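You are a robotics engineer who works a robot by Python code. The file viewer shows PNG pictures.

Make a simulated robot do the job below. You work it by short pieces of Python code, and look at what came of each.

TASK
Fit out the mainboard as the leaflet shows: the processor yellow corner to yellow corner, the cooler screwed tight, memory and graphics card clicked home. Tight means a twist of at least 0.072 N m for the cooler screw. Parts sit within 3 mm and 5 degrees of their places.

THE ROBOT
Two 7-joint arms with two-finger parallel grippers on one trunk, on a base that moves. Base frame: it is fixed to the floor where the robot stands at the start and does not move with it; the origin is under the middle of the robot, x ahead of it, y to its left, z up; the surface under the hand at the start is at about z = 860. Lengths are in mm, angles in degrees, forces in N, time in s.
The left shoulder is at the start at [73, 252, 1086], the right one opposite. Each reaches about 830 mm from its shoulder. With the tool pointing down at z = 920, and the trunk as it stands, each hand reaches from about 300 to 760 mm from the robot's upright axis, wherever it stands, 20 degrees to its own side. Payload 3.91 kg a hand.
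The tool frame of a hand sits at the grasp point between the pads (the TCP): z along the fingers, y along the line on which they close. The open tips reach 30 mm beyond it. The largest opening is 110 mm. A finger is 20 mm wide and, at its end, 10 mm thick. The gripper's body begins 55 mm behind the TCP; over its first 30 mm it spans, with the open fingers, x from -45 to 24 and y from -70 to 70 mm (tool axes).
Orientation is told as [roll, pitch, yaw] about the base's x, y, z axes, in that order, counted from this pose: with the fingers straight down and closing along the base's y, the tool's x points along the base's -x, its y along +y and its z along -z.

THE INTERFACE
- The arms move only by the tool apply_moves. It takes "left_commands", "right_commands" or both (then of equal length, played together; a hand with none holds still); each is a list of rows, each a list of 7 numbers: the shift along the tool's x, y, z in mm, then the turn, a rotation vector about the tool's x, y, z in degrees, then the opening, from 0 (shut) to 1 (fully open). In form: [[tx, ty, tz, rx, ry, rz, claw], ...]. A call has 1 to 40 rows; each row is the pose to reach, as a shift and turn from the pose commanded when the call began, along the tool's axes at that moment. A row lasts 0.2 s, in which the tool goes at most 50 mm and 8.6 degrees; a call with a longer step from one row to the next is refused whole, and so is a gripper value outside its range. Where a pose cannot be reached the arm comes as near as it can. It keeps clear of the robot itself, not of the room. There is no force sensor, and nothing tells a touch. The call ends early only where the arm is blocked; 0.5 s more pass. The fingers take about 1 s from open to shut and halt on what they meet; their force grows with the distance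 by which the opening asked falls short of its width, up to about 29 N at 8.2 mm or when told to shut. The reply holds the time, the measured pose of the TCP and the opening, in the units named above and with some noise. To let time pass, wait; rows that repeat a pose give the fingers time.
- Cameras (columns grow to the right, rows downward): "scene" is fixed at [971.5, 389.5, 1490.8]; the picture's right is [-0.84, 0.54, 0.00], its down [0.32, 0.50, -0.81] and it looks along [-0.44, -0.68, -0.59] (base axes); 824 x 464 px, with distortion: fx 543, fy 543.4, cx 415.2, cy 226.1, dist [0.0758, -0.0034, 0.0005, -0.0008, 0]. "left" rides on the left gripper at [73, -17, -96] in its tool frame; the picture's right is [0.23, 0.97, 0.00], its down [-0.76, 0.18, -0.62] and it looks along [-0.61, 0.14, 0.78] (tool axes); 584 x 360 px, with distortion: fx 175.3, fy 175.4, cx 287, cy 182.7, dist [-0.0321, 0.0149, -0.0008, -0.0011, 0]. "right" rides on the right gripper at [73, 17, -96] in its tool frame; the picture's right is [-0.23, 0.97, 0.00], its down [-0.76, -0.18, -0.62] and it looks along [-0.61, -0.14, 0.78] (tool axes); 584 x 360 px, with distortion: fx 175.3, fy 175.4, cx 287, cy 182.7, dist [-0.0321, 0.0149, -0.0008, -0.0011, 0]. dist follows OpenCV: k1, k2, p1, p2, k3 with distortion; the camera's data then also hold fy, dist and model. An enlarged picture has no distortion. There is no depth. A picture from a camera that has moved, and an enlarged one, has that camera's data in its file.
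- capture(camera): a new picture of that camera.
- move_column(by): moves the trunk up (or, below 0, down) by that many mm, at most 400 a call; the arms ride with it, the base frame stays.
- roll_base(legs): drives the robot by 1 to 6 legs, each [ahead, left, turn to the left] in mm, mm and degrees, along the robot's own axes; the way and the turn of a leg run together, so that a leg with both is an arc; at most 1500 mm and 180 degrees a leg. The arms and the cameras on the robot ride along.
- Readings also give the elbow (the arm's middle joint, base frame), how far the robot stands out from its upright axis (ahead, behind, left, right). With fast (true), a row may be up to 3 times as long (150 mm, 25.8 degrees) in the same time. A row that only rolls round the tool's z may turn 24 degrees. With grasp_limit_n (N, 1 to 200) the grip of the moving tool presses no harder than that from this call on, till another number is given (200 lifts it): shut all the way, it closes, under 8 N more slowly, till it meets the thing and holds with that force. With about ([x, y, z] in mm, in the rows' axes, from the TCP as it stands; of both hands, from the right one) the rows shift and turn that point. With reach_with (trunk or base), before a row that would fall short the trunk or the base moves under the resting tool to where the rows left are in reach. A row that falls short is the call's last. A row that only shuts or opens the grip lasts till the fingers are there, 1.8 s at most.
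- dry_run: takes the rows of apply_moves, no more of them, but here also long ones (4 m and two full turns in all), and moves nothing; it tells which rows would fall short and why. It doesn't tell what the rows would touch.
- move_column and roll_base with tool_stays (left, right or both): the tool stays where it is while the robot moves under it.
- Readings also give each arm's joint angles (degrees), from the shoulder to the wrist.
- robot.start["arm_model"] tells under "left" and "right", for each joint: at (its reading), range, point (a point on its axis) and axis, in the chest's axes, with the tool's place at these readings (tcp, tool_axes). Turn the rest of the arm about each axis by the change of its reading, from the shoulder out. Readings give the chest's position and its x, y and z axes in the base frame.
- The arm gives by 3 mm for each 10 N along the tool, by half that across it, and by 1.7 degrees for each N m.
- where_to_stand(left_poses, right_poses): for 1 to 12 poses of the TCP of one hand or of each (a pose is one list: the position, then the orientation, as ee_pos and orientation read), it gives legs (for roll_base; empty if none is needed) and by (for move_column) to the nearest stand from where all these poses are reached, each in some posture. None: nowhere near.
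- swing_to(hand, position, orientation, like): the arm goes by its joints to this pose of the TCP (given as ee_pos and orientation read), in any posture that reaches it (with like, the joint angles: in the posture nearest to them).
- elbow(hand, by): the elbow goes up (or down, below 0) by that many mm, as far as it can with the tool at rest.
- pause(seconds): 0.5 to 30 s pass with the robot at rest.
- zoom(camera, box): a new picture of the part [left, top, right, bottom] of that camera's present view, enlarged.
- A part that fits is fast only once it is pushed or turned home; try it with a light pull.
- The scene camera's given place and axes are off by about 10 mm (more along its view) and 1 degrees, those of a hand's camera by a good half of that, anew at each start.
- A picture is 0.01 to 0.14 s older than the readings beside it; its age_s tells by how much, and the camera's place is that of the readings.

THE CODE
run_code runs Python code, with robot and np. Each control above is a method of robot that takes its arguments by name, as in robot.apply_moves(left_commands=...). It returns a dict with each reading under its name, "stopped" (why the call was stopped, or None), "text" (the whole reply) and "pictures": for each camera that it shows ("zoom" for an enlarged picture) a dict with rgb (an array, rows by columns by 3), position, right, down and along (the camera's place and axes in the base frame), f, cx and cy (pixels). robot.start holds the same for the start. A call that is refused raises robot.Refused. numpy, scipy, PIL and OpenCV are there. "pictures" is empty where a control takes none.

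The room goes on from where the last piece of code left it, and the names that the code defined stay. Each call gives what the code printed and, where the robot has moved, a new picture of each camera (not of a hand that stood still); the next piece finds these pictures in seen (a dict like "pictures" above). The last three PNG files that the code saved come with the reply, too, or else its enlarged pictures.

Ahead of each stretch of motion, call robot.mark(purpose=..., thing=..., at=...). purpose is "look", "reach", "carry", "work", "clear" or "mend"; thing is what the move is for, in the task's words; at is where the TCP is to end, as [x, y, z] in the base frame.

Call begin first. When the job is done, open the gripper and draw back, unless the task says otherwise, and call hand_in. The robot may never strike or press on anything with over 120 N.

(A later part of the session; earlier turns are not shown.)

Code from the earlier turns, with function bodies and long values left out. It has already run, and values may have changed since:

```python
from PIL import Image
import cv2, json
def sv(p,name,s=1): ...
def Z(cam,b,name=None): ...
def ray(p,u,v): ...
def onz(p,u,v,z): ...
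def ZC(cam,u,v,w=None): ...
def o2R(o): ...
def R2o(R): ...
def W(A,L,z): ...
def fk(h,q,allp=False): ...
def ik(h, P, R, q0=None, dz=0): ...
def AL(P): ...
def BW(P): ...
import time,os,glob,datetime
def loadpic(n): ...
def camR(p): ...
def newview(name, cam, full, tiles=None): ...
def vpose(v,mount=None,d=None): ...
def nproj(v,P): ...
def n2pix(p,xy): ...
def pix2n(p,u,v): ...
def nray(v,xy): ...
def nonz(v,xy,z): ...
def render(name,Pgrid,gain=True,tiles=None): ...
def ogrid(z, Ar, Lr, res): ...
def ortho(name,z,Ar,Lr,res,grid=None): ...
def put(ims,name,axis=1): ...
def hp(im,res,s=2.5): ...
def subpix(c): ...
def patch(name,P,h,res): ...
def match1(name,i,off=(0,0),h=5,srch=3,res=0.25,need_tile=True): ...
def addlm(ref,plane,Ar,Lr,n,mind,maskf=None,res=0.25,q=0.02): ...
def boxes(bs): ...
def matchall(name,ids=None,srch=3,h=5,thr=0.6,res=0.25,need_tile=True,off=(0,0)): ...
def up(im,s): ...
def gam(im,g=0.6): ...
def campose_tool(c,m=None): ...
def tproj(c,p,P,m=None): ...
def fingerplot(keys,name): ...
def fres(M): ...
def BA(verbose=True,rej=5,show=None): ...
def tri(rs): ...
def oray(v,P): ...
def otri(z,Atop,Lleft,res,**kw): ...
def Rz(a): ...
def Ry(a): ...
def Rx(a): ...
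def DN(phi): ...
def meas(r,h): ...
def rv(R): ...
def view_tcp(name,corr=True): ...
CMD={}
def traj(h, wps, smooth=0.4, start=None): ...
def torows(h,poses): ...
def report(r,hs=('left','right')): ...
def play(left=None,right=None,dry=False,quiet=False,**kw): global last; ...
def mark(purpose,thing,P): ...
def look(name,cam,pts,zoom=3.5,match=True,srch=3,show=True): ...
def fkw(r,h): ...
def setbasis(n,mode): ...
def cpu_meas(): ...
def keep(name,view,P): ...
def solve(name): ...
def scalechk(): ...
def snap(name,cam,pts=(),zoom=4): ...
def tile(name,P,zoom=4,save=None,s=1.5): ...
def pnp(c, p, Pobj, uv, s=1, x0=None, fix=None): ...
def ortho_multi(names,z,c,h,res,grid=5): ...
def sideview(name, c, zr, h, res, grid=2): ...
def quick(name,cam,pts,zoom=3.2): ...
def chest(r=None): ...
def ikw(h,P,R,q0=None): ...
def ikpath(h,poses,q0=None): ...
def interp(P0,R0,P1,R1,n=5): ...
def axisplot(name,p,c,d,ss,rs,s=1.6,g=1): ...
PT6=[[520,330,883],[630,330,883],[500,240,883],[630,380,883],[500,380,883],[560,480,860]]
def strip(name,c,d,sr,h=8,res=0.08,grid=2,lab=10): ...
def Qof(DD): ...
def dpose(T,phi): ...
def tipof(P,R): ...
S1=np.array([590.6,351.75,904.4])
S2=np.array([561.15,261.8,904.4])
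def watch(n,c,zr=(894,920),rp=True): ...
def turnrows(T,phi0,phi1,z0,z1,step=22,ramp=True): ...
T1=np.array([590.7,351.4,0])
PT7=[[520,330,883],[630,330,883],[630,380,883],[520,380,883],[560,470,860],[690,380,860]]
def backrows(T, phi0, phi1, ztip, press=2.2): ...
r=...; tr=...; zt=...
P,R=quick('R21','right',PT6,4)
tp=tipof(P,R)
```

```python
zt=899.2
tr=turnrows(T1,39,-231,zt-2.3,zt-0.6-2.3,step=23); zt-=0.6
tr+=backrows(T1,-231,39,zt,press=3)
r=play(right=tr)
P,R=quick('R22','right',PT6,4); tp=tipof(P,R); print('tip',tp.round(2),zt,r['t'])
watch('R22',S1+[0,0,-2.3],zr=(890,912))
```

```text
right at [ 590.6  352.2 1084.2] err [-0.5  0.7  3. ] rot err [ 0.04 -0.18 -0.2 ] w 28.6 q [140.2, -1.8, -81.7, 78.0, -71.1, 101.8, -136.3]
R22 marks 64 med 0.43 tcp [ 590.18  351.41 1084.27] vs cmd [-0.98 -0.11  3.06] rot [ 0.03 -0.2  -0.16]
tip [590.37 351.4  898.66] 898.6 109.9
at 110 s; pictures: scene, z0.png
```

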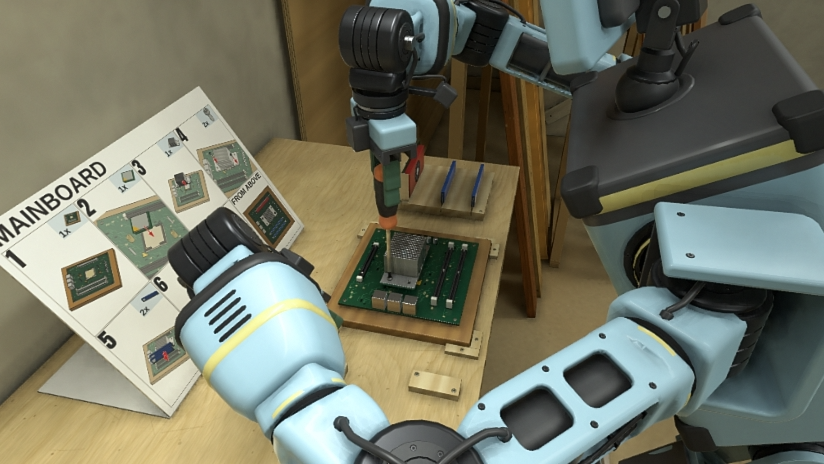

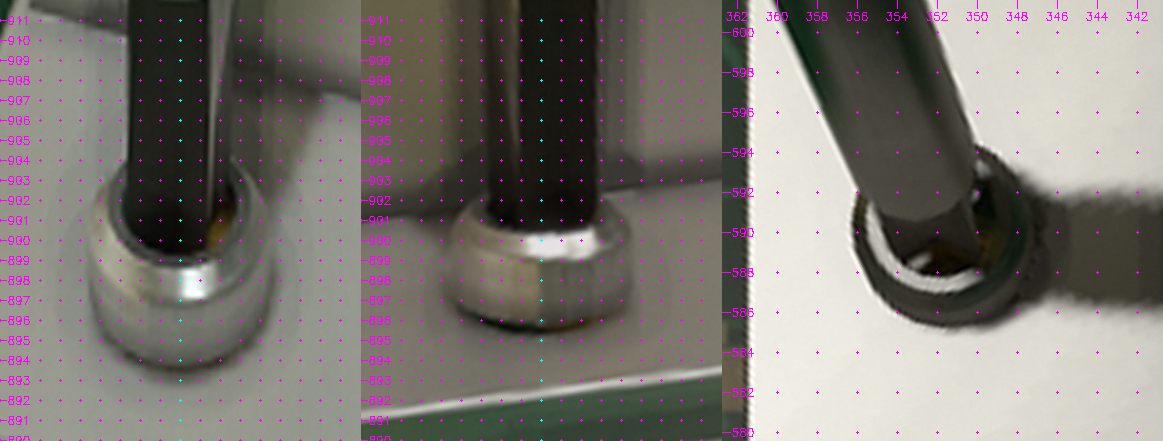

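```python
HB=[235,105,335,225]
def handlepic(): return Z('right',HB)
H0=handlepic()
def hshift(p):
    a=cv2.cvtColor(H0['rgb'],cv2.COLOR_RGB2GRAY); b=cv2.cvtColor(p['rgb'],cv2.COLOR_RGB2GRAY); return a,b
PHI=39
def tstep(T,dphi,zcmd,name,c,pts,step=20):
    global PHI
    tr=turnrows(T,PHI,PHI-dphi,tipof(*CMD['right'][:2])[2],zcmd,step=step,ramp=dphi>60); PHI-=dphi
    r=play(right=tr)
    P,R=quick(name,'right',pts,4); print('phi',PHI,'tip',tipof(P,R).round(2),'t',r['t'])
    return r
PT8=[[520,330,883],[630,330,883],[630,380,883],[520,380,883],[630,260,883],[520,260,883]]
tstep(T1,180,895.0,'R23',S1,PT8)
watch('R23',S1+[0,0,-2.7],zr=(890,912))
put([H0['rgb'],handlepic()['rgb']],'z1.png')
```

```text
right at [ 589.8  350.8 1084.4] err [-0.4 -0.5  3.8] rot err [ 0.23  0.01 -0.2 ] w 28.6 q [155.3, -0.8, -100.5, 80.8, -54.6, 85.3, 37.6]
R23 marks 64 med 0.22 tcp [ 590.21  351.24 1083.85] vs cmd [-0.02 -0.04  3.24] rot [ 0.28 -0.04 -0.13]
phi -141 tip [590.8  352.28 898.24] t 112.3
at 112 s; pictures: scene, right, z0.png, z1.png
```

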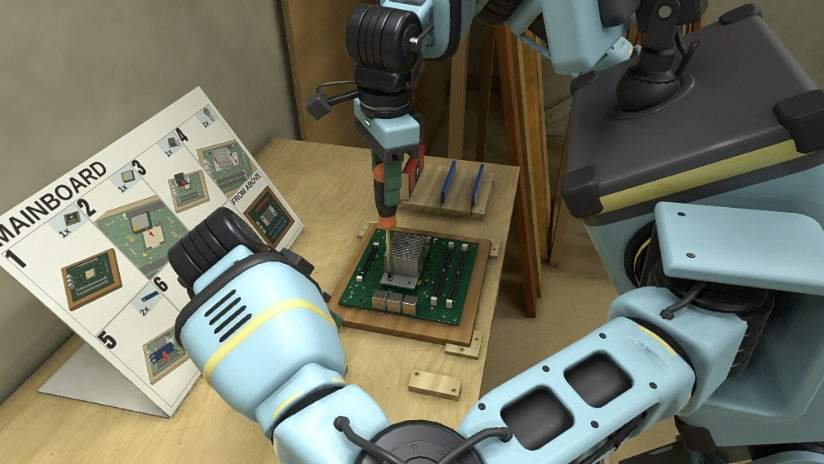

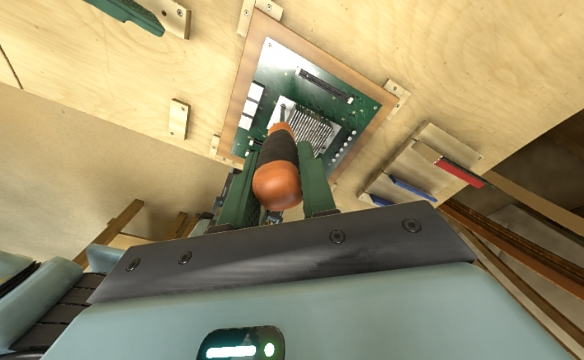

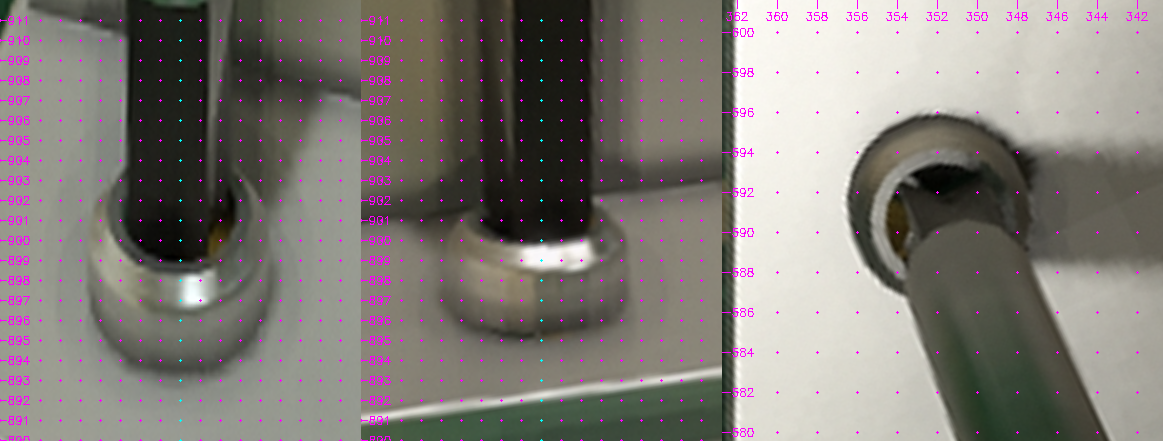

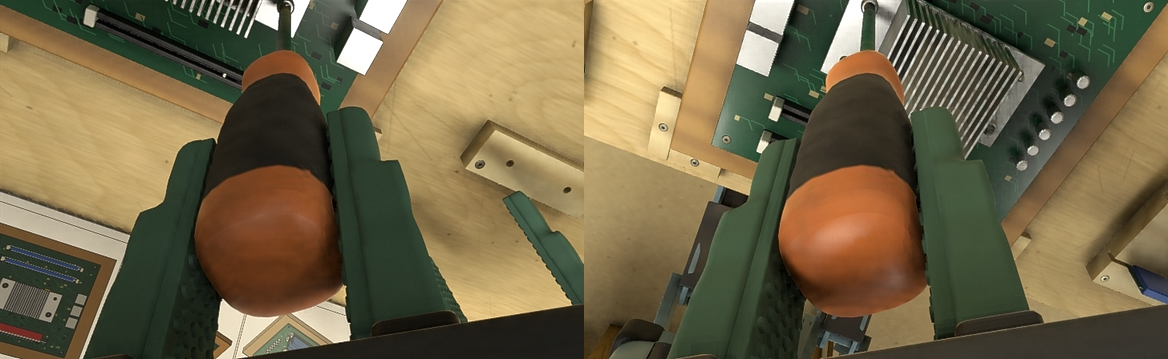

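```python
tstep(T1,60,894.6,'R24',S1,PT8)
watch('R24',S1+[0,0,-2.9],zr=(890,912))
put([H0['rgb'],handlepic()['rgb']],'z1.png')
```

```text
right at [ 590.2  350.8 1084.3] err [-0.1 -0.9  4.1] rot err [ 0.38 -0.08 -0.1 ] w 28.6 q [154.6, -1.4, -99.9, 80.0, -55.4, 86.8, 97.7]
R24 marks 49 med 0.37 tcp [ 590.43  350.72 1083.73] vs cmd [ 0.06 -1.02  3.52] rot [ 0.44 -0.09 -0.01]
phi -201 tip [591.06 351.79 898.12] t 113.4
at 113 s; pictures: scene, right, z0.png, z1.png
```

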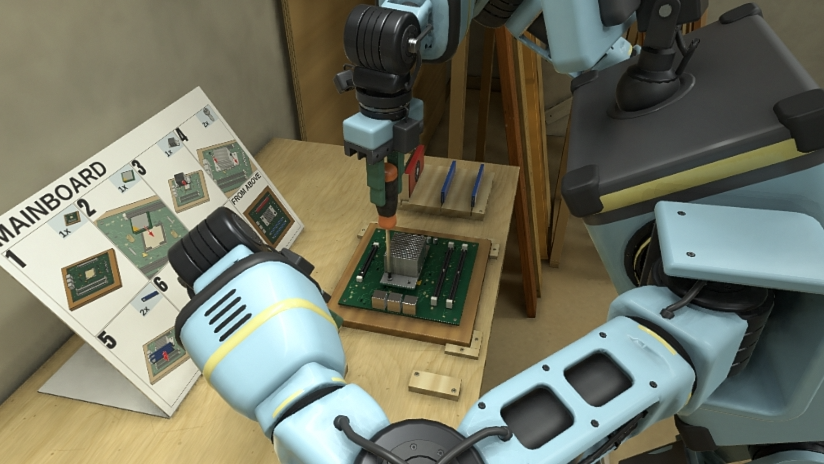

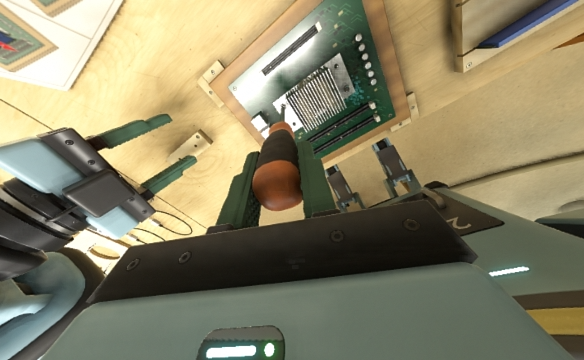

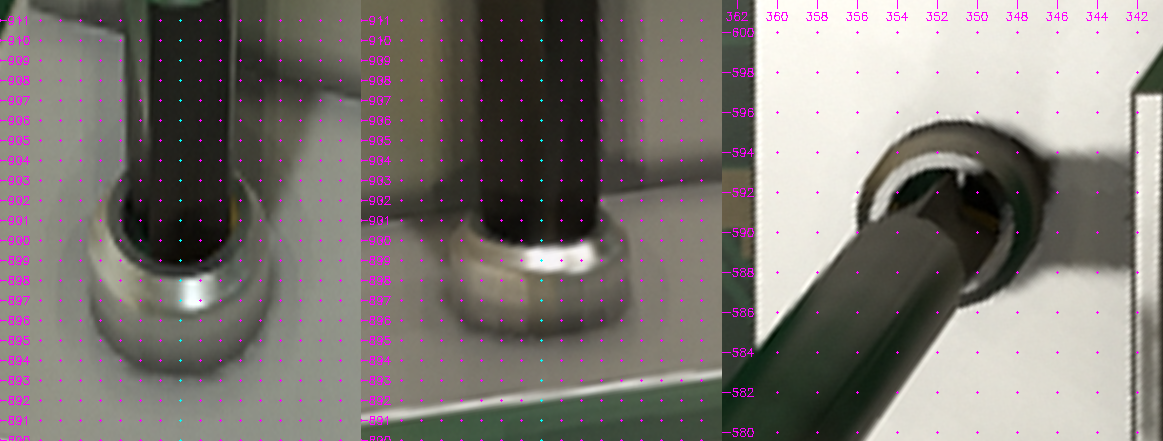

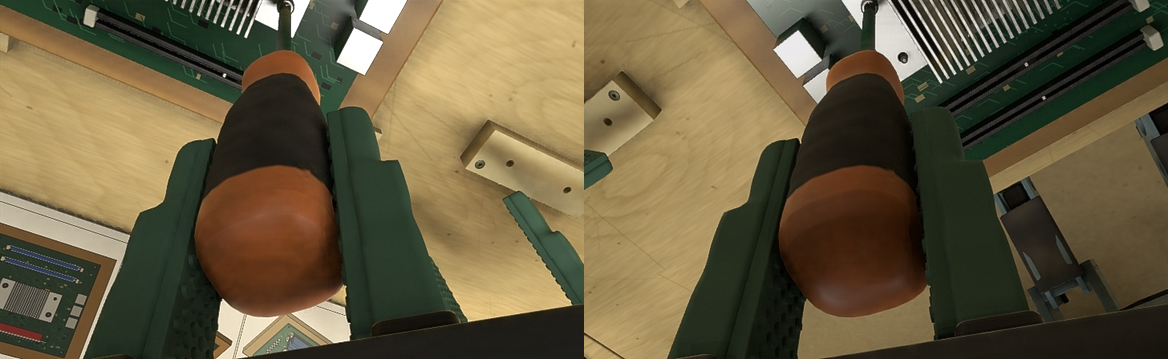

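```python
tstep(T1,45,894.4,'R25',S1,PT8,step=15)
watch('R25',S1+[0,0,-3.0],zr=(890,912))
put([H0['rgb'],handlepic()['rgb']],'z1.png')
```

```text
right at [ 589.6  352.2 1083.1] err [-1.1  0.3  3.1] rot err [ 0.   -0.09 -0.1 ] w 28.6 q [156.4, -2.6, -102.8, 78.7, -52.2, 86.0, 140.8]
R25 marks 55 med 0.31 tcp [ 590.21  352.13 1083.52] vs cmd [-0.49  0.25  3.51] rot [-0.05 -0.2   0.05]
phi -246 tip [590.86 351.49 897.92] t 114.5
at 114 s; pictures: scene, right, z0.png, z1.png
```

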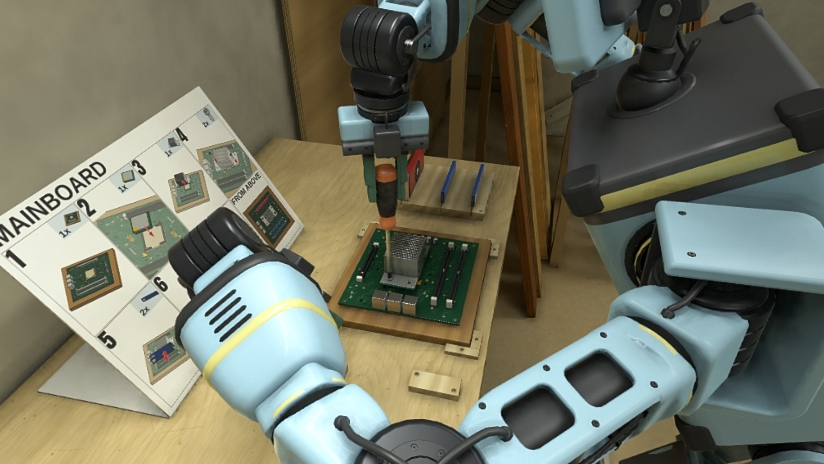

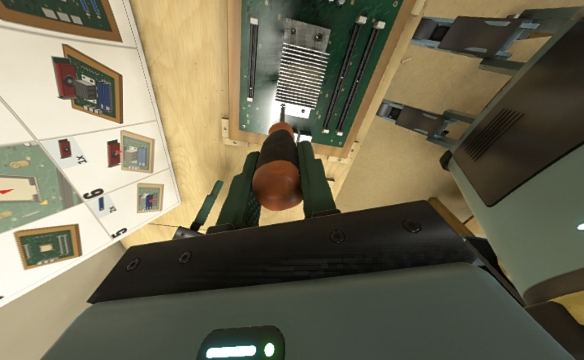

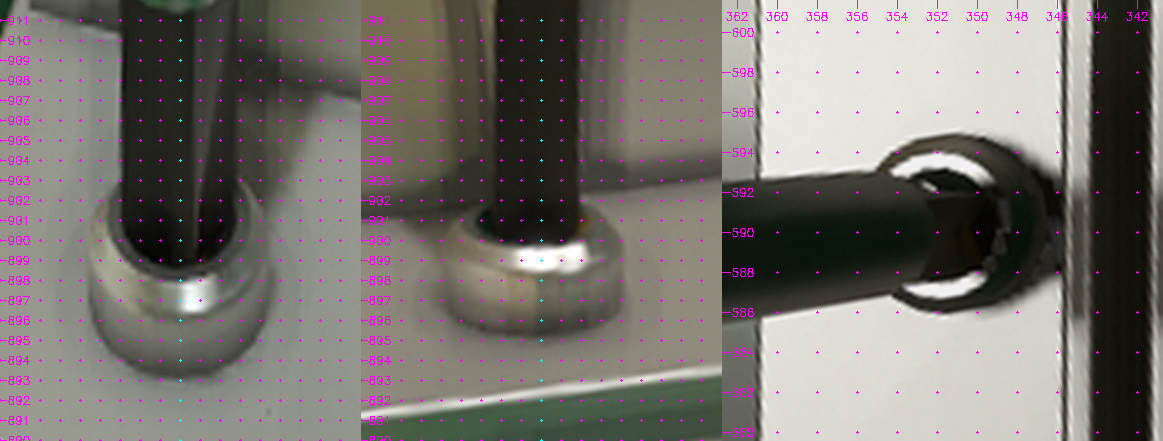

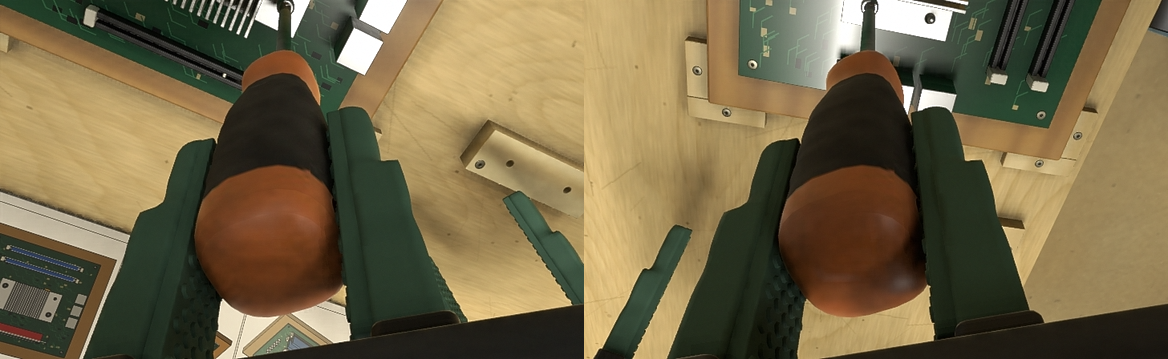

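```python
tstep(T1,25,894.2,'R26',S1,PT8,step=13)
watch('R26',S1+[0,0,-3.0],zr=(890,912))
put([H0['rgb'],handlepic()['rgb']],'z1.png')
```

```text
right at [ 592.3  352.4 1083.7] err [1.3 0.5 3.9] rot err [ 0.37  0.11 -0.3 ] w 28.6 q [159.0, -3.3, -106.6, 78.2, -47.9, 83.8, 163.4]
R26 marks 66 med 0.29 tcp [ 591.26  350.86 1083.56] vs cmd [ 0.35 -0.97  3.75] rot [ 0.28  0.12 -0.19]
phi -271 tip [590.67 351.33 897.95] t 115.4
at 115 s; pictures: scene, right, z0.png, z1.png
```

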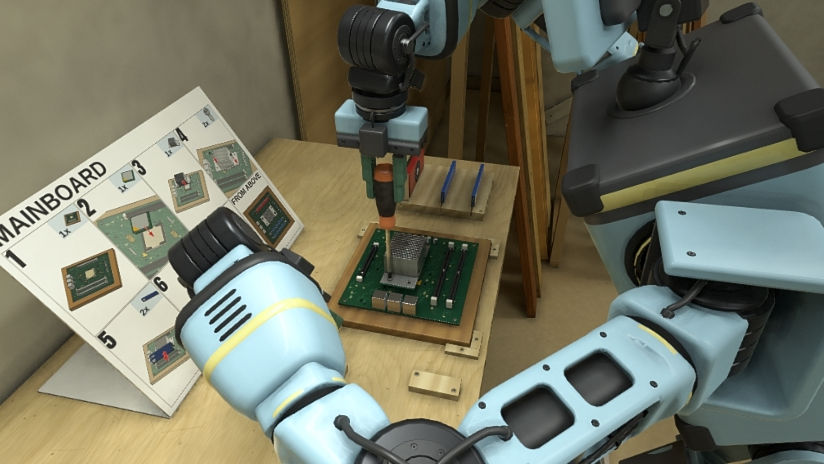

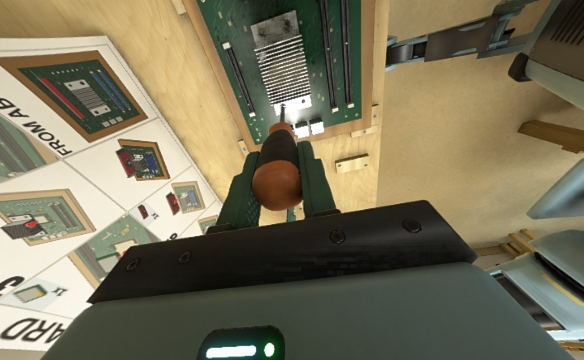

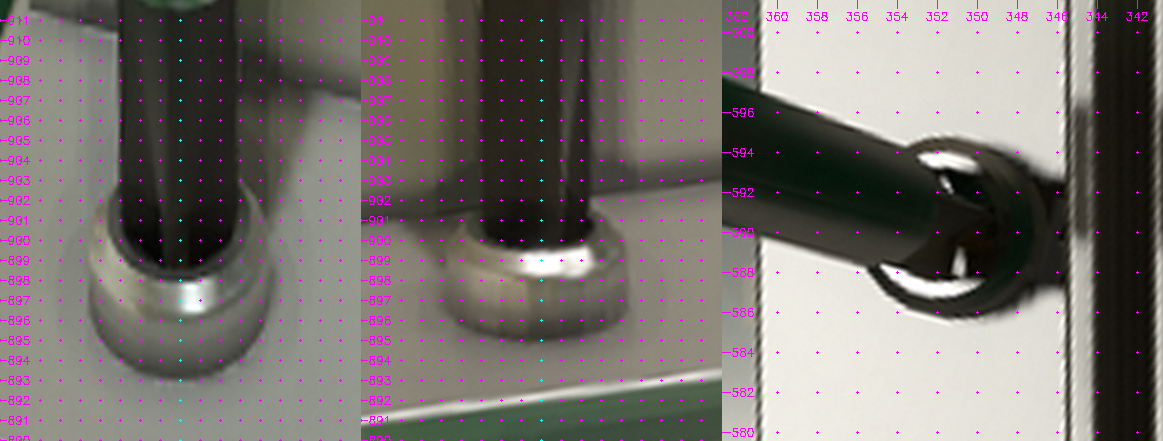

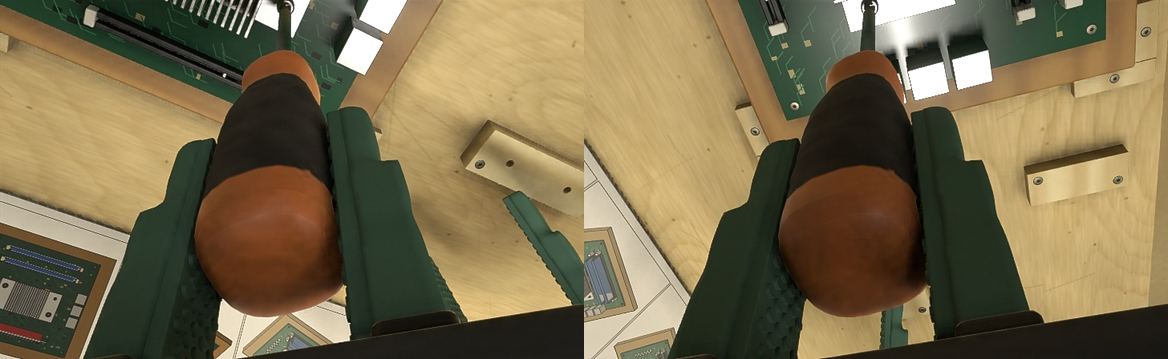

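```python
r=play(right=backrows(T1,-271,-91,897.95,press=3.8)); PHI=-91
P,R=quick('R27','right',PT8,4); print(tipof(P,R).round(2))
if tipof(P,R)[2]<898.6:
    tstep(T1,35,894.0,'R28',S1,PT8,step=12)
    watch('R28',S1+[0,0,-3.0],zr=(890,912))
    put([H0['rgb'],handlepic()['rgb']],'z1.png')
```

```text
right at [ 590.2  351.7 1082. ] err [-0.3  0.7  2.2] rot err [ 0.33 -0.12 -0.31] w 28.6 q [140.6, -0.2, -82.2, 80.8, -71.3, 98.9, -5.5]
R27 marks 59 med 0.24 tcp [ 589.09  351.23 1083.52] vs cmd [-1.4   0.26  3.76] rot [ 0.23 -0.32 -0.1 ]
[590.33 352.39 897.92]
right at [ 590.8  351.8 1081.9] err [0.5 0.7 2.3] rot err [0.36 0.09 0.1 ] w 28.6 q [143.3, -0.1, -86.0, 80.8, -68.4, 96.1, 28.2]
R28 marks 76 med 0.23 tcp [ 590.23  351.57 1083.32] vs cmd [-0.05  0.4   3.71] rot [ 0.19 -0.03  0.18]
phi -126 tip [590.74 352.42 897.72] t 119.5
at 120 s; pictures: scene, right, z0.png, z1.png
```

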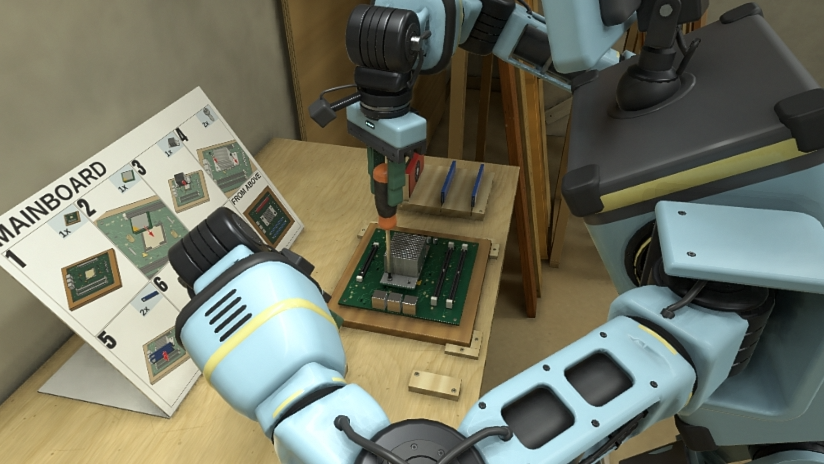

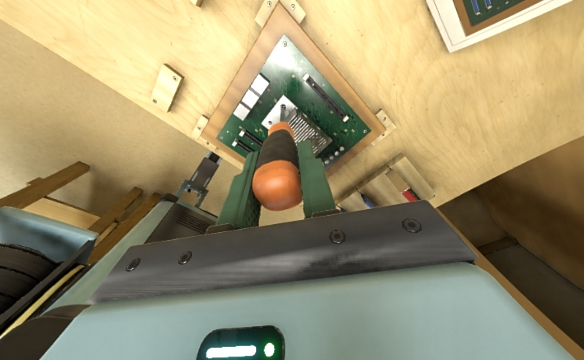

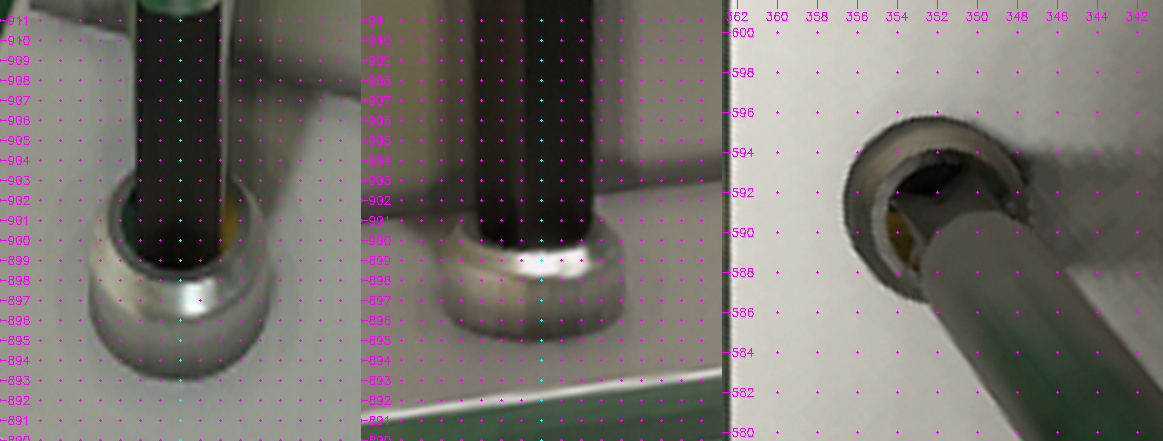

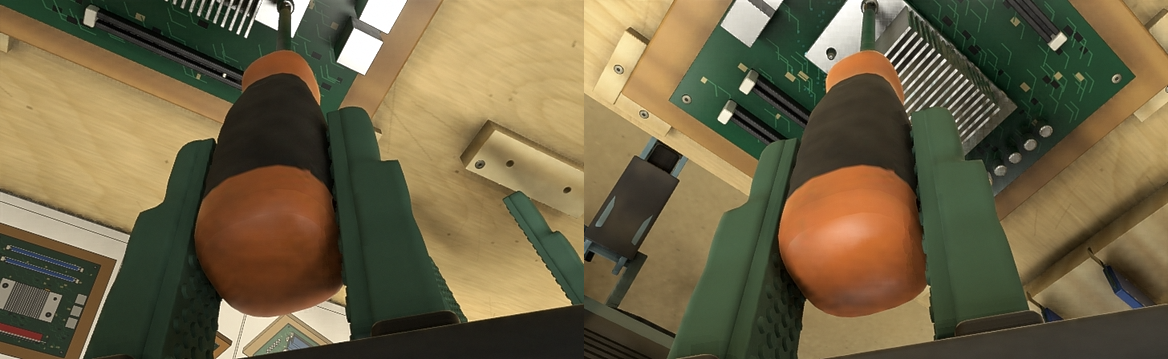

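```python
tstep(T1,25,893.9,'R29',S1,PT8,step=9)
watch('R29',S1+[0,0,-3.0],zr=(890,912))
put([H0['rgb'],handlepic()['rgb']],'z1.png')
```

```text
right at [ 589.2  351.8 1083.1] err [-1.   0.4  3.6] rot err [0.22 0.19 0.2 ] w 28.6 q [145.3, -0.3, -88.4, 80.5, -66.4, 94.6, 52.2]
R29 marks 68 med 0.21 tcp [ 590.8   351.73 1083.43] vs cmd [0.58 0.37 3.92] rot [0.16 0.11 0.37]
phi -151 tip [590.94 352.29 897.82] t 120.5
at 120 s; pictures: scene, right, z0.png, z1.png
```

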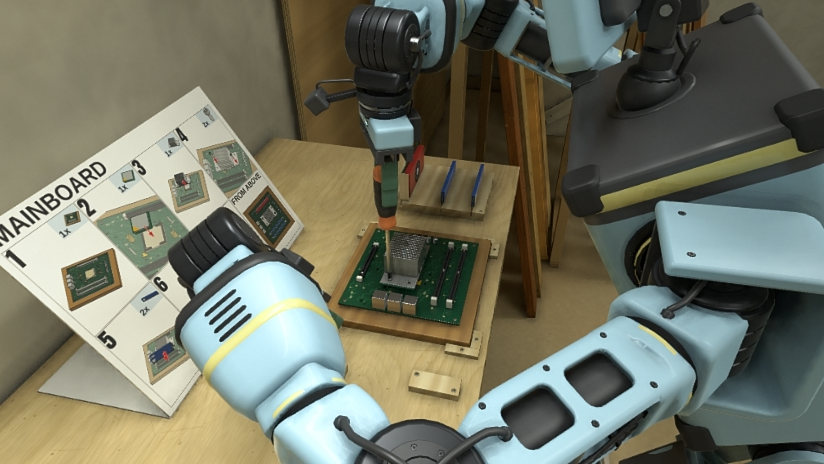

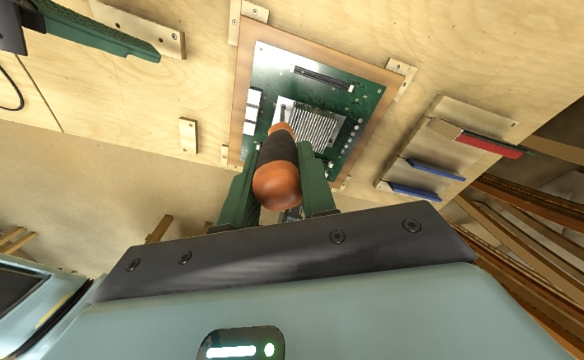

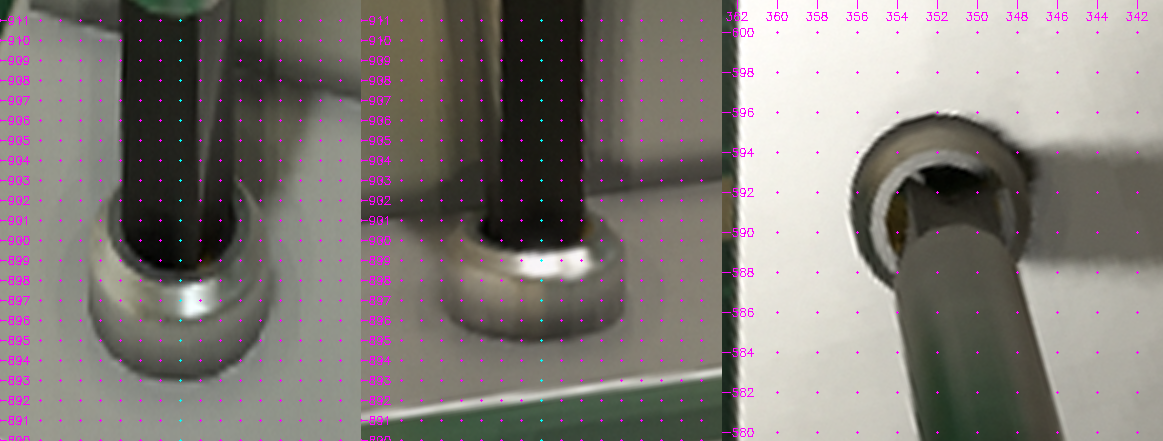

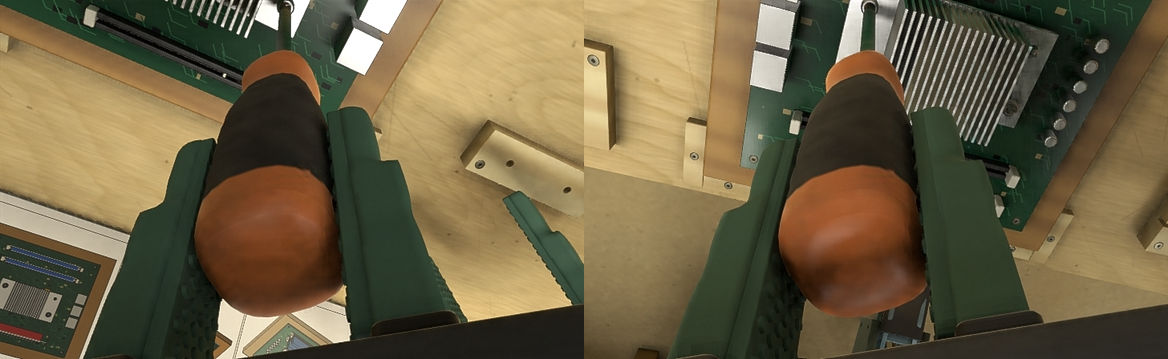

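```python
fs=sorted([f for f in os.listdir('pics') if f.endswith('zoom.json')],key=lambda f:int(f.split('_')[0]))
HP=[]
for f in fs[-120:]:
    j=json.load(open('pics/'+f))
    if abs(j['f']-H0['f'])<0.01 and abs(j['cx']-H0['cx'])<0.01 and abs(j['cy']-H0['cy'])<0.01: HP.append(np.array(Image.open('pics/'+f.replace('json','png')).convert('RGB')))
print(len(HP))
def chroma(im):
    a=im.astype(np.float32)+4; return cv2.GaussianBlur(np.clip((a[...,0]/(a[...,1]+a[...,2])*2-1.2)/0.8,0,1),(0,0),1.2)
def hreg(im,ref,box):
    a=chroma(ref); b=chroma(im); x0,y0,x1,y1=box; w=np.array([[1,0,x0],[0,1,y0]],np.float32)
    cc,w=cv2.findTransformECC(a[y0:y1,x0:x1],b,w,cv2.MOTION_TRANSLATION,(3,60,1e-5),None,1); return np.round([w[0,2]-x0,w[1,2]-y0],2)
for im in HP: print(hreg(im,HP[0],(280,155,322,190)),hreg(im,HP[0],(225,155,300,190)),hreg(im,HP[0],(250,65,310,95)))
put([up(im[150:200,215:335],3) for im in HP[:4]],'z0.png');put([up(im[150:200,215:335],3) for im in HP[-3:]],'z1.png')
```

```text
7
[0. 0.] [0. 0.] [0. 0.]
[0.36 0.41] [-0.48  0.13] [ 0.36 -0.33]
[1.14 0.05] [ 0.62 -0.3 ] [-0.49 -0.3 ]
[ 0.14 -0.39] [ 0.22 -0.34] [ 0.44 -0.15]
[-0.13 -0.28] [-0.61 -0.15] [ 0.86 -0.03]
[-0.01  0.24] [-0.13  0.04] [ 0.44 -0.24]
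[0.49 0.21] [-0.3   0.04] [ 0.5  -0.29]
at 120 s; pictures: z0.png, z1.png
```

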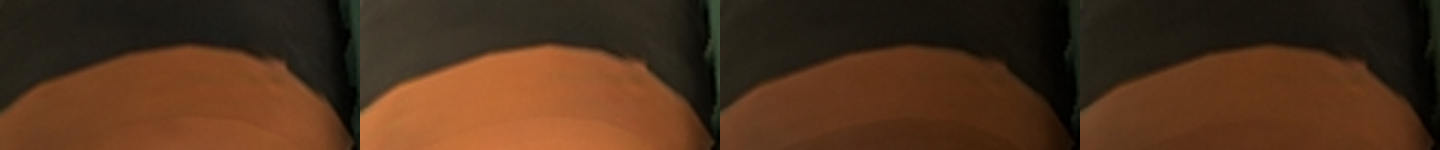

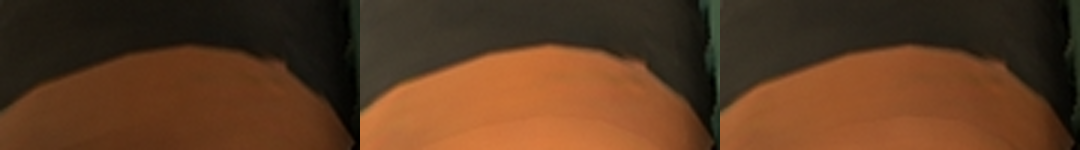

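```python
P1,R1_=dpose(T1+[0,0,897.5],PHI+0.6); P2,R2_=dpose(T1+[0,0,910],PHI+0.6)
tr=[(P1,R1_,0)]
wp=[(P2,R2_,0,70),dpose([590,350,952],PHI+25)+(0,120,40),dpose([562,263,952],-30)+(0,100,40),dpose(S2+[0,-0.3,30],-6)+(0,70,40),dpose(S2+[0,-0.3,5],-6)+(0,50)]
tr+=traj('right',wp,smooth=0.4,start=tr[0])
print([ tipof(P,R).round().tolist() for P,R,g in tr])
play(right=tr,dry=True)
mark('carry','screwdriver',wp[-1][0])
r=play(right=tr); print([l for l in r['text'].split('\n') if 'allow' in l])
PT9=[[520,300,883],[630,260,883],[500,230,883],[520,370,883],[630,330,883],[560,225,883]]
P,R=quick('R30','right',PT9,4); print('tip',tipof(P,R).round(2),S2)
snap('S9','scene',[S1,S2+[0,0,45]],14); tile('R30',S2,14)
put([ortho_multi(['S9'],901.3,S1,9,0.04,2),ortho_multi(['R30'],904.4,S2,9,0.04,2),sideview('S9',S2,(940,958),9,0.04,1)],'z0.png')
```

```text
[[591.0, 351.0, 898.0], [591.0, 351.0, 900.0], [591.0, 351.0, 911.0], [590.0, 351.0, 925.0], [590.0, 350.0, 938.0], [590.0, 349.0, 949.0], [588.0, 343.0, 952.0], [586.0, 336.0, 952.0], [583.0, 329.0, 952.0], [581.0, 322.0, 952.0], [579.0, 315.0, 952.0], [576.0, 308.0, 952.0], [574.0, 301.0, 952.0], [572.0, 294.0, 952.0], [570.0, 287.0, 952.0], [567.0, 280.0, 952.0], [565.0, 273.0, 952.0], [563.0, 266.0, 952.0], [562.0, 263.0, 948.0], [562.0, 262.0, 943.0], [561.0, 262.0, 937.0], [561.0, 262.0, 929.0], [561.0, 262.0, 919.0], [561.0, 262.0, 911.0], [561.0, 262.0, 909.0]]
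25 rows: every row is in reach
right at [ 560.7  261.9 1095.2] err [-0.9  0.6  0.2] rot err [-0.2  -0.14  0.  ] w 28.6 q [141.7, 14.8, -80.8, 98.1, -66.1, 100.7, -87.4]
["right joints allow a turn about the tool's z of: [270.0, -90.0]"]
R30 marks 60 med 0.29 tcp [ 560.68  261.98 1095.34] vs cmd [-0.88  0.72  0.33] rot [-0.22 -0.24  0.08]
tip [561.04 261.5  909.73] [561.15 261.8  904.4 ]
at 126 s; pictures: scene, right, z0.png
```

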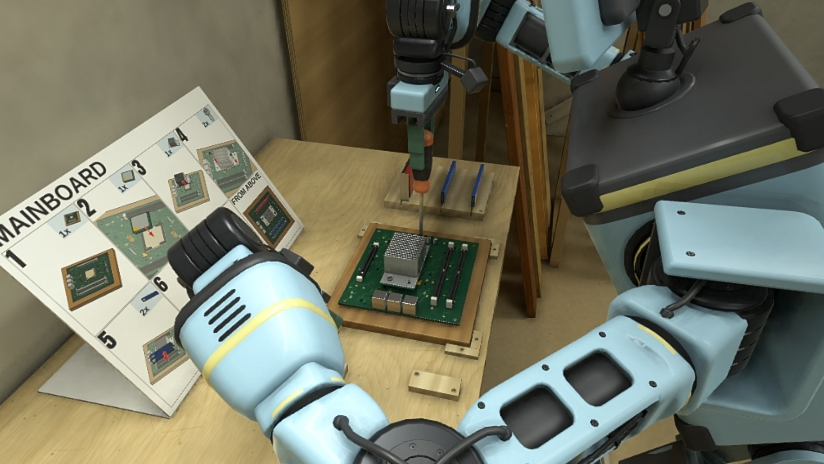

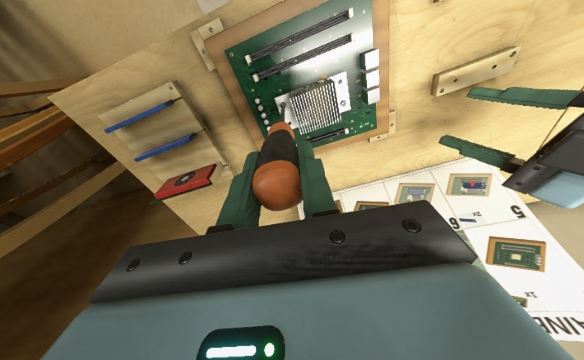

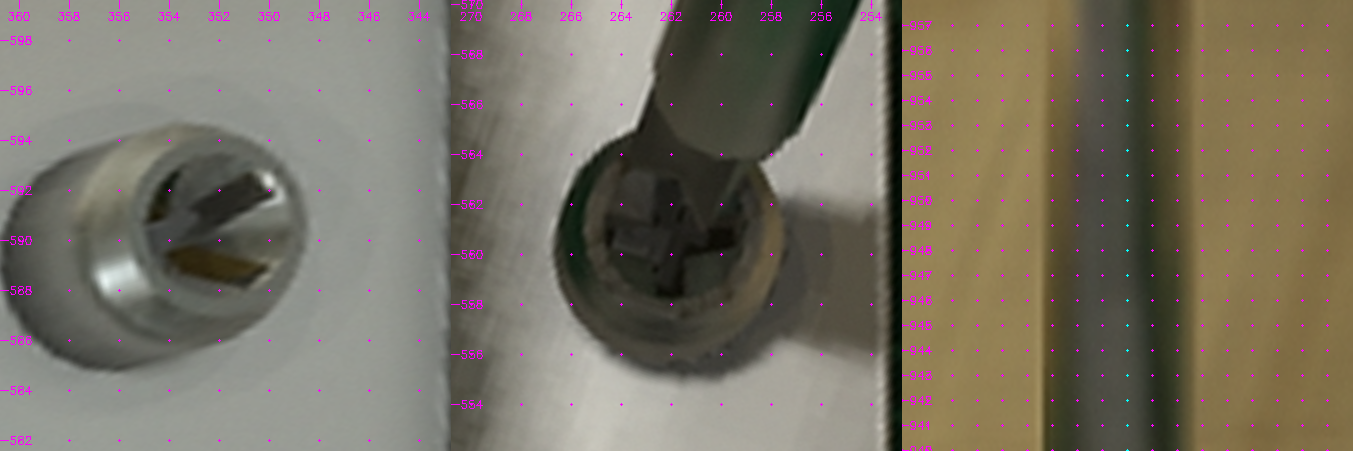

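```python
T2=np.array([561.2,261.6,0])
Pc_,Rc_=dpose(T2+[0,0,898.7],-6.1)
mark('work','cooler screw',Pc_)
r=play(right=traj('right',[(Pc_,Rc_,0,15)],smooth=0.2))
P,R=quick('R31','right',PT9,4); tp=tipof(P,R); print('tip',tp.round(2),S2)
tile('R31',S2,14); a=ortho_multi(['R31'],904.4,S2,9,0.04,2)
if tp[2]<901.4:
    r=play(right=turnrows(T2,-6.1,-231,898.5,898.0,step=23))
    P,R=quick('R32','right',PT9,4); tp=tipof(P,R); print('tip',tp.round(2))
    tile('R32',S2,14); put([a,ortho_multi(['R32'],903.9,S2,9,0.04,2)],'z0.png')
else: put(a,'z0.png')
```

```text
right at [ 561.1  262.5 1085.3] err [-0.5  1.1  1. ] rot err [-0.08  0.05 -0.  ] w 28.6 q [141.1, 15.1, -82.0, 99.2, -66.6, 99.4, -87.2]
R31 marks 58 med 0.3 tcp [ 560.22  261.81 1086.5 ] vs cmd [-1.39  0.46  2.19] rot [-0.26 -0.17  0.08]
tip [560.37 261.22 900.89] [561.15 261.8  904.4 ]
right at [ 560.8  264.4 1084.4] err [-0.3  2.3  0.8] rot err [ 0.03 -0.09 -0.  ] w 28.6 q [155.1, 14.4, -97.4, 99.3, -57.2, 87.9, 132.1]
R32 marks 62 med 0.31 tcp [ 560.94  262.39 1086.18] vs cmd [-0.14  0.32  2.57] rot [-0.18 -0.14 -0.04]
tip [561.51 261.33 900.57]
at 130 s; pictures: scene, right, z0.png
```

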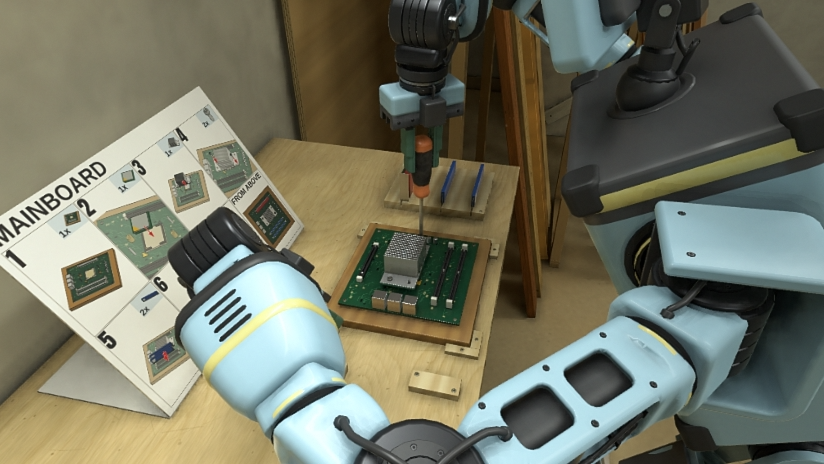

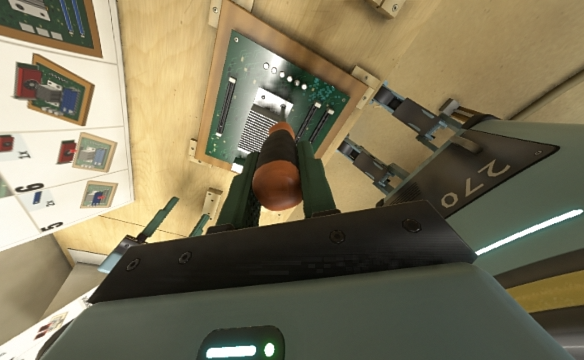

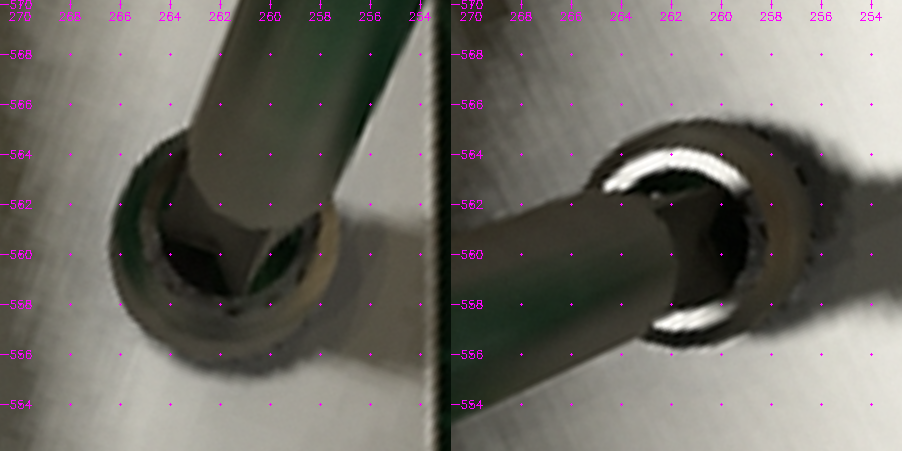

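```python
zt=900.4
r=play(right=backrows(T2,-231,39,zt))
P,R=quick('R33','right',PT9,4); tp=tipof(P,R); print('tip',tp.round(2),zt)
for k in range(3):
    if r['stopped'] or tp[2]>zt+0.7: print('halt'); break
    tr=turnrows(T2,39,-231,zt-2.3,zt-0.6-2.3,step=23); zt-=0.6
    tr+=backrows(T2,-231,39,zt,press=2.2 if k<2 else 3)
    r=play(right=tr)
    P,R=quick('R%d'%(34+k),'right',PT9,4); tp=tipof(P,R); print('tip',tp.round(2),zt)
n='R%d'%(34+k); tile(n,S2,14); put(ortho_multi([n],tp[2]+3.5,S2,9,0.04,2),'z0.png')
```

```text
right at [ 562.2  262.2 1086. ] err [0.5 0.5 2.2] rot err [-0.19  0.41 -0.31] w 28.6 q [142.0, 14.6, -82.6, 97.9, -65.8, 99.9, -132.6]
R33 marks 59 med 0.25 tcp [ 562.32  261.37 1086.05] vs cmd [ 0.65 -0.35  2.24] rot [-0.05  0.4  -0.22]
tip [560.55 261.11 900.44] 900.4
right at [ 560.9  263.  1084. ] err [-0.8  1.3  0.8] rot err [-0.18 -0.23 -0.3 ] w 28.6 q [142.2, 14.8, -83.0, 98.9, -66.0, 99.3, -132.1]
R34 marks 60 med 0.24 tcp [ 560.13  261.5  1085.39] vs cmd [-1.53 -0.22  2.19] rot [-0.12 -0.23 -0.21]
tip [560.42 261.   899.79] 899.8
right at [ 561.6  261.8 1084.4] err [-0.   0.1  1.8] rot err [ 0.    0.18 -0.21] w 28.6 q [140.1, 14.5, -79.9, 98.5, -67.5, 101.9, -131.5]
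R35 marks 60 med 0.21 tcp [ 561.1   260.91 1084.89] vs cmd [-0.57 -0.81  2.28] rot [ 0.06  0.08 -0.09]
tip [560.36 260.97 899.28] 899.1999999999999
right at [ 562.1  262.1 1084.4] err [0.5 0.4 3.2] rot err [ 0.02  0.32 -0.21] w 28.6 q [142.1, 14.8, -83.3, 98.5, -65.8, 99.1, -132.7]
R36 marks 61 med 0.26 tcp [ 561.63  261.35 1084.31] vs cmd [-0.04 -0.36  3.1 ] rot [-0.08  0.25 -0.1 ]
tip [560.37 260.97 898.71] 898.5999999999999
at 154 s; pictures: scene, right, z0.png
```

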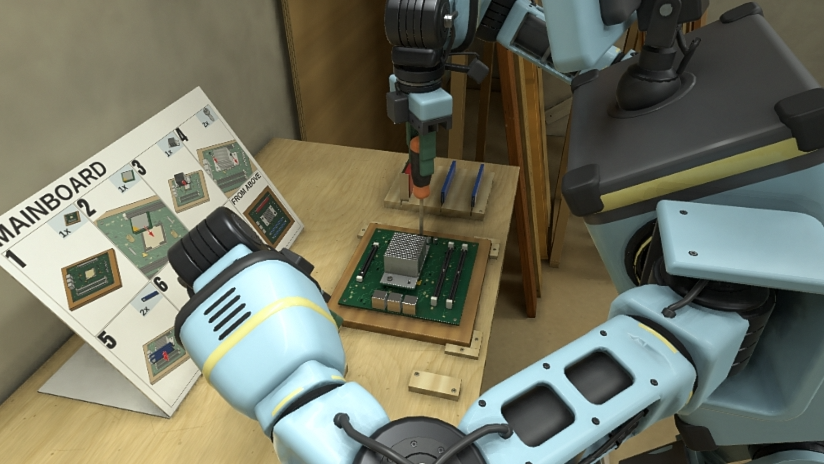

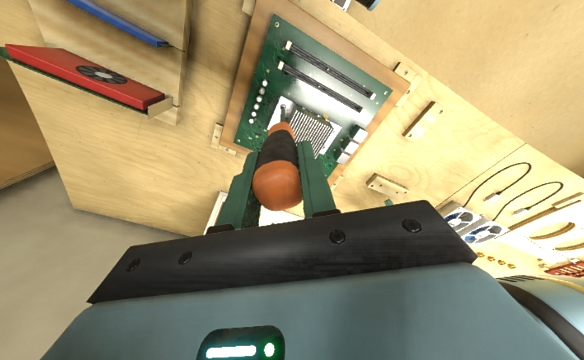

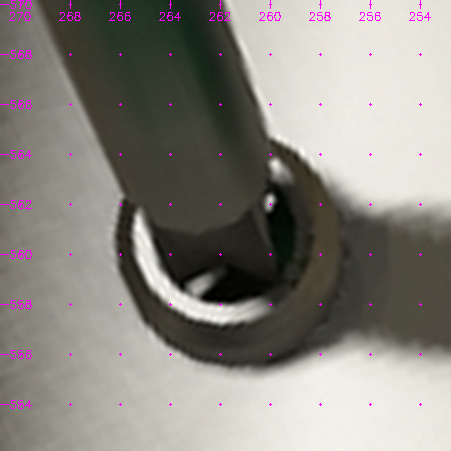

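```python
PHI=39
tstep(T2,270,894.5,'R37',S2,PT9,step=23)
r=play(right=backrows(T2,-231,-51,898.05,press=3.8)); PHI=-51
P,R=quick('R38','right',PT9,4); print(tipof(P,R).round(2))
if tipof(P,R)[2]<898.7:
    tstep(T2,45,894.1,'R39',S2,PT9,step=15)
    tstep(T2,30,894.0,'R40',S2,PT9,step=10)
tile('R40',S2,14); put(ortho_multi(['R40'],901.3,S2,9,0.04,2),'z0.png')
```

```text
right at [ 561.1  262.2 1084.5] err [-0.   0.1  4.4] rot err [-0.04 -0.01 -0.  ] w 28.6 q [156.4, 14.3, -99.2, 99.6, -56.3, 86.4, 131.2]
R37 marks 65 med 0.34 tcp [ 561.19  262.09 1083.82] vs cmd [0.11 0.02 3.71] rot [-0.14 -0.11  0.2 ]
phi -231 tip [561.65 261.16 898.22] t 156.6
right at [ 561.7  260.6 1087. ] err [ 0.4 -0.6  7.1] rot err [ 0.09 -0.21 -0.11] w 28.6 q [141.1, 15.7, -81.3, 99.7, -67.2, 99.0, -42.0]
R38 marks 71 med 0.28 tcp [ 561.2   261.52 1086.7 ] vs cmd [-0.12  0.38  6.85] rot [ 0.11 -0.36 -0.04]
[562.26 262.33 901.1 ]
Traceback (most recent call last):
  File "code99", line 9, in <module>
    tile('R40',S2,14); put(ortho_multi(['R40'],901.3,S2,9,0.04,2),'z0.png')
    ~~~~^^^^^^^^^^^^^
  File "code31", line 9, in tile
    v=VIEWS[name]; uv=n2pix(v['full'],nproj(v,P)[0]); W=v['full']['rgb'].shape[1]
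      ~~~~~^^^^^^
KeyError: 'R40'
at 160 s; pictures: scene, right, 819_zoom.png, 820_zoom.png, 821_zoom.png
```

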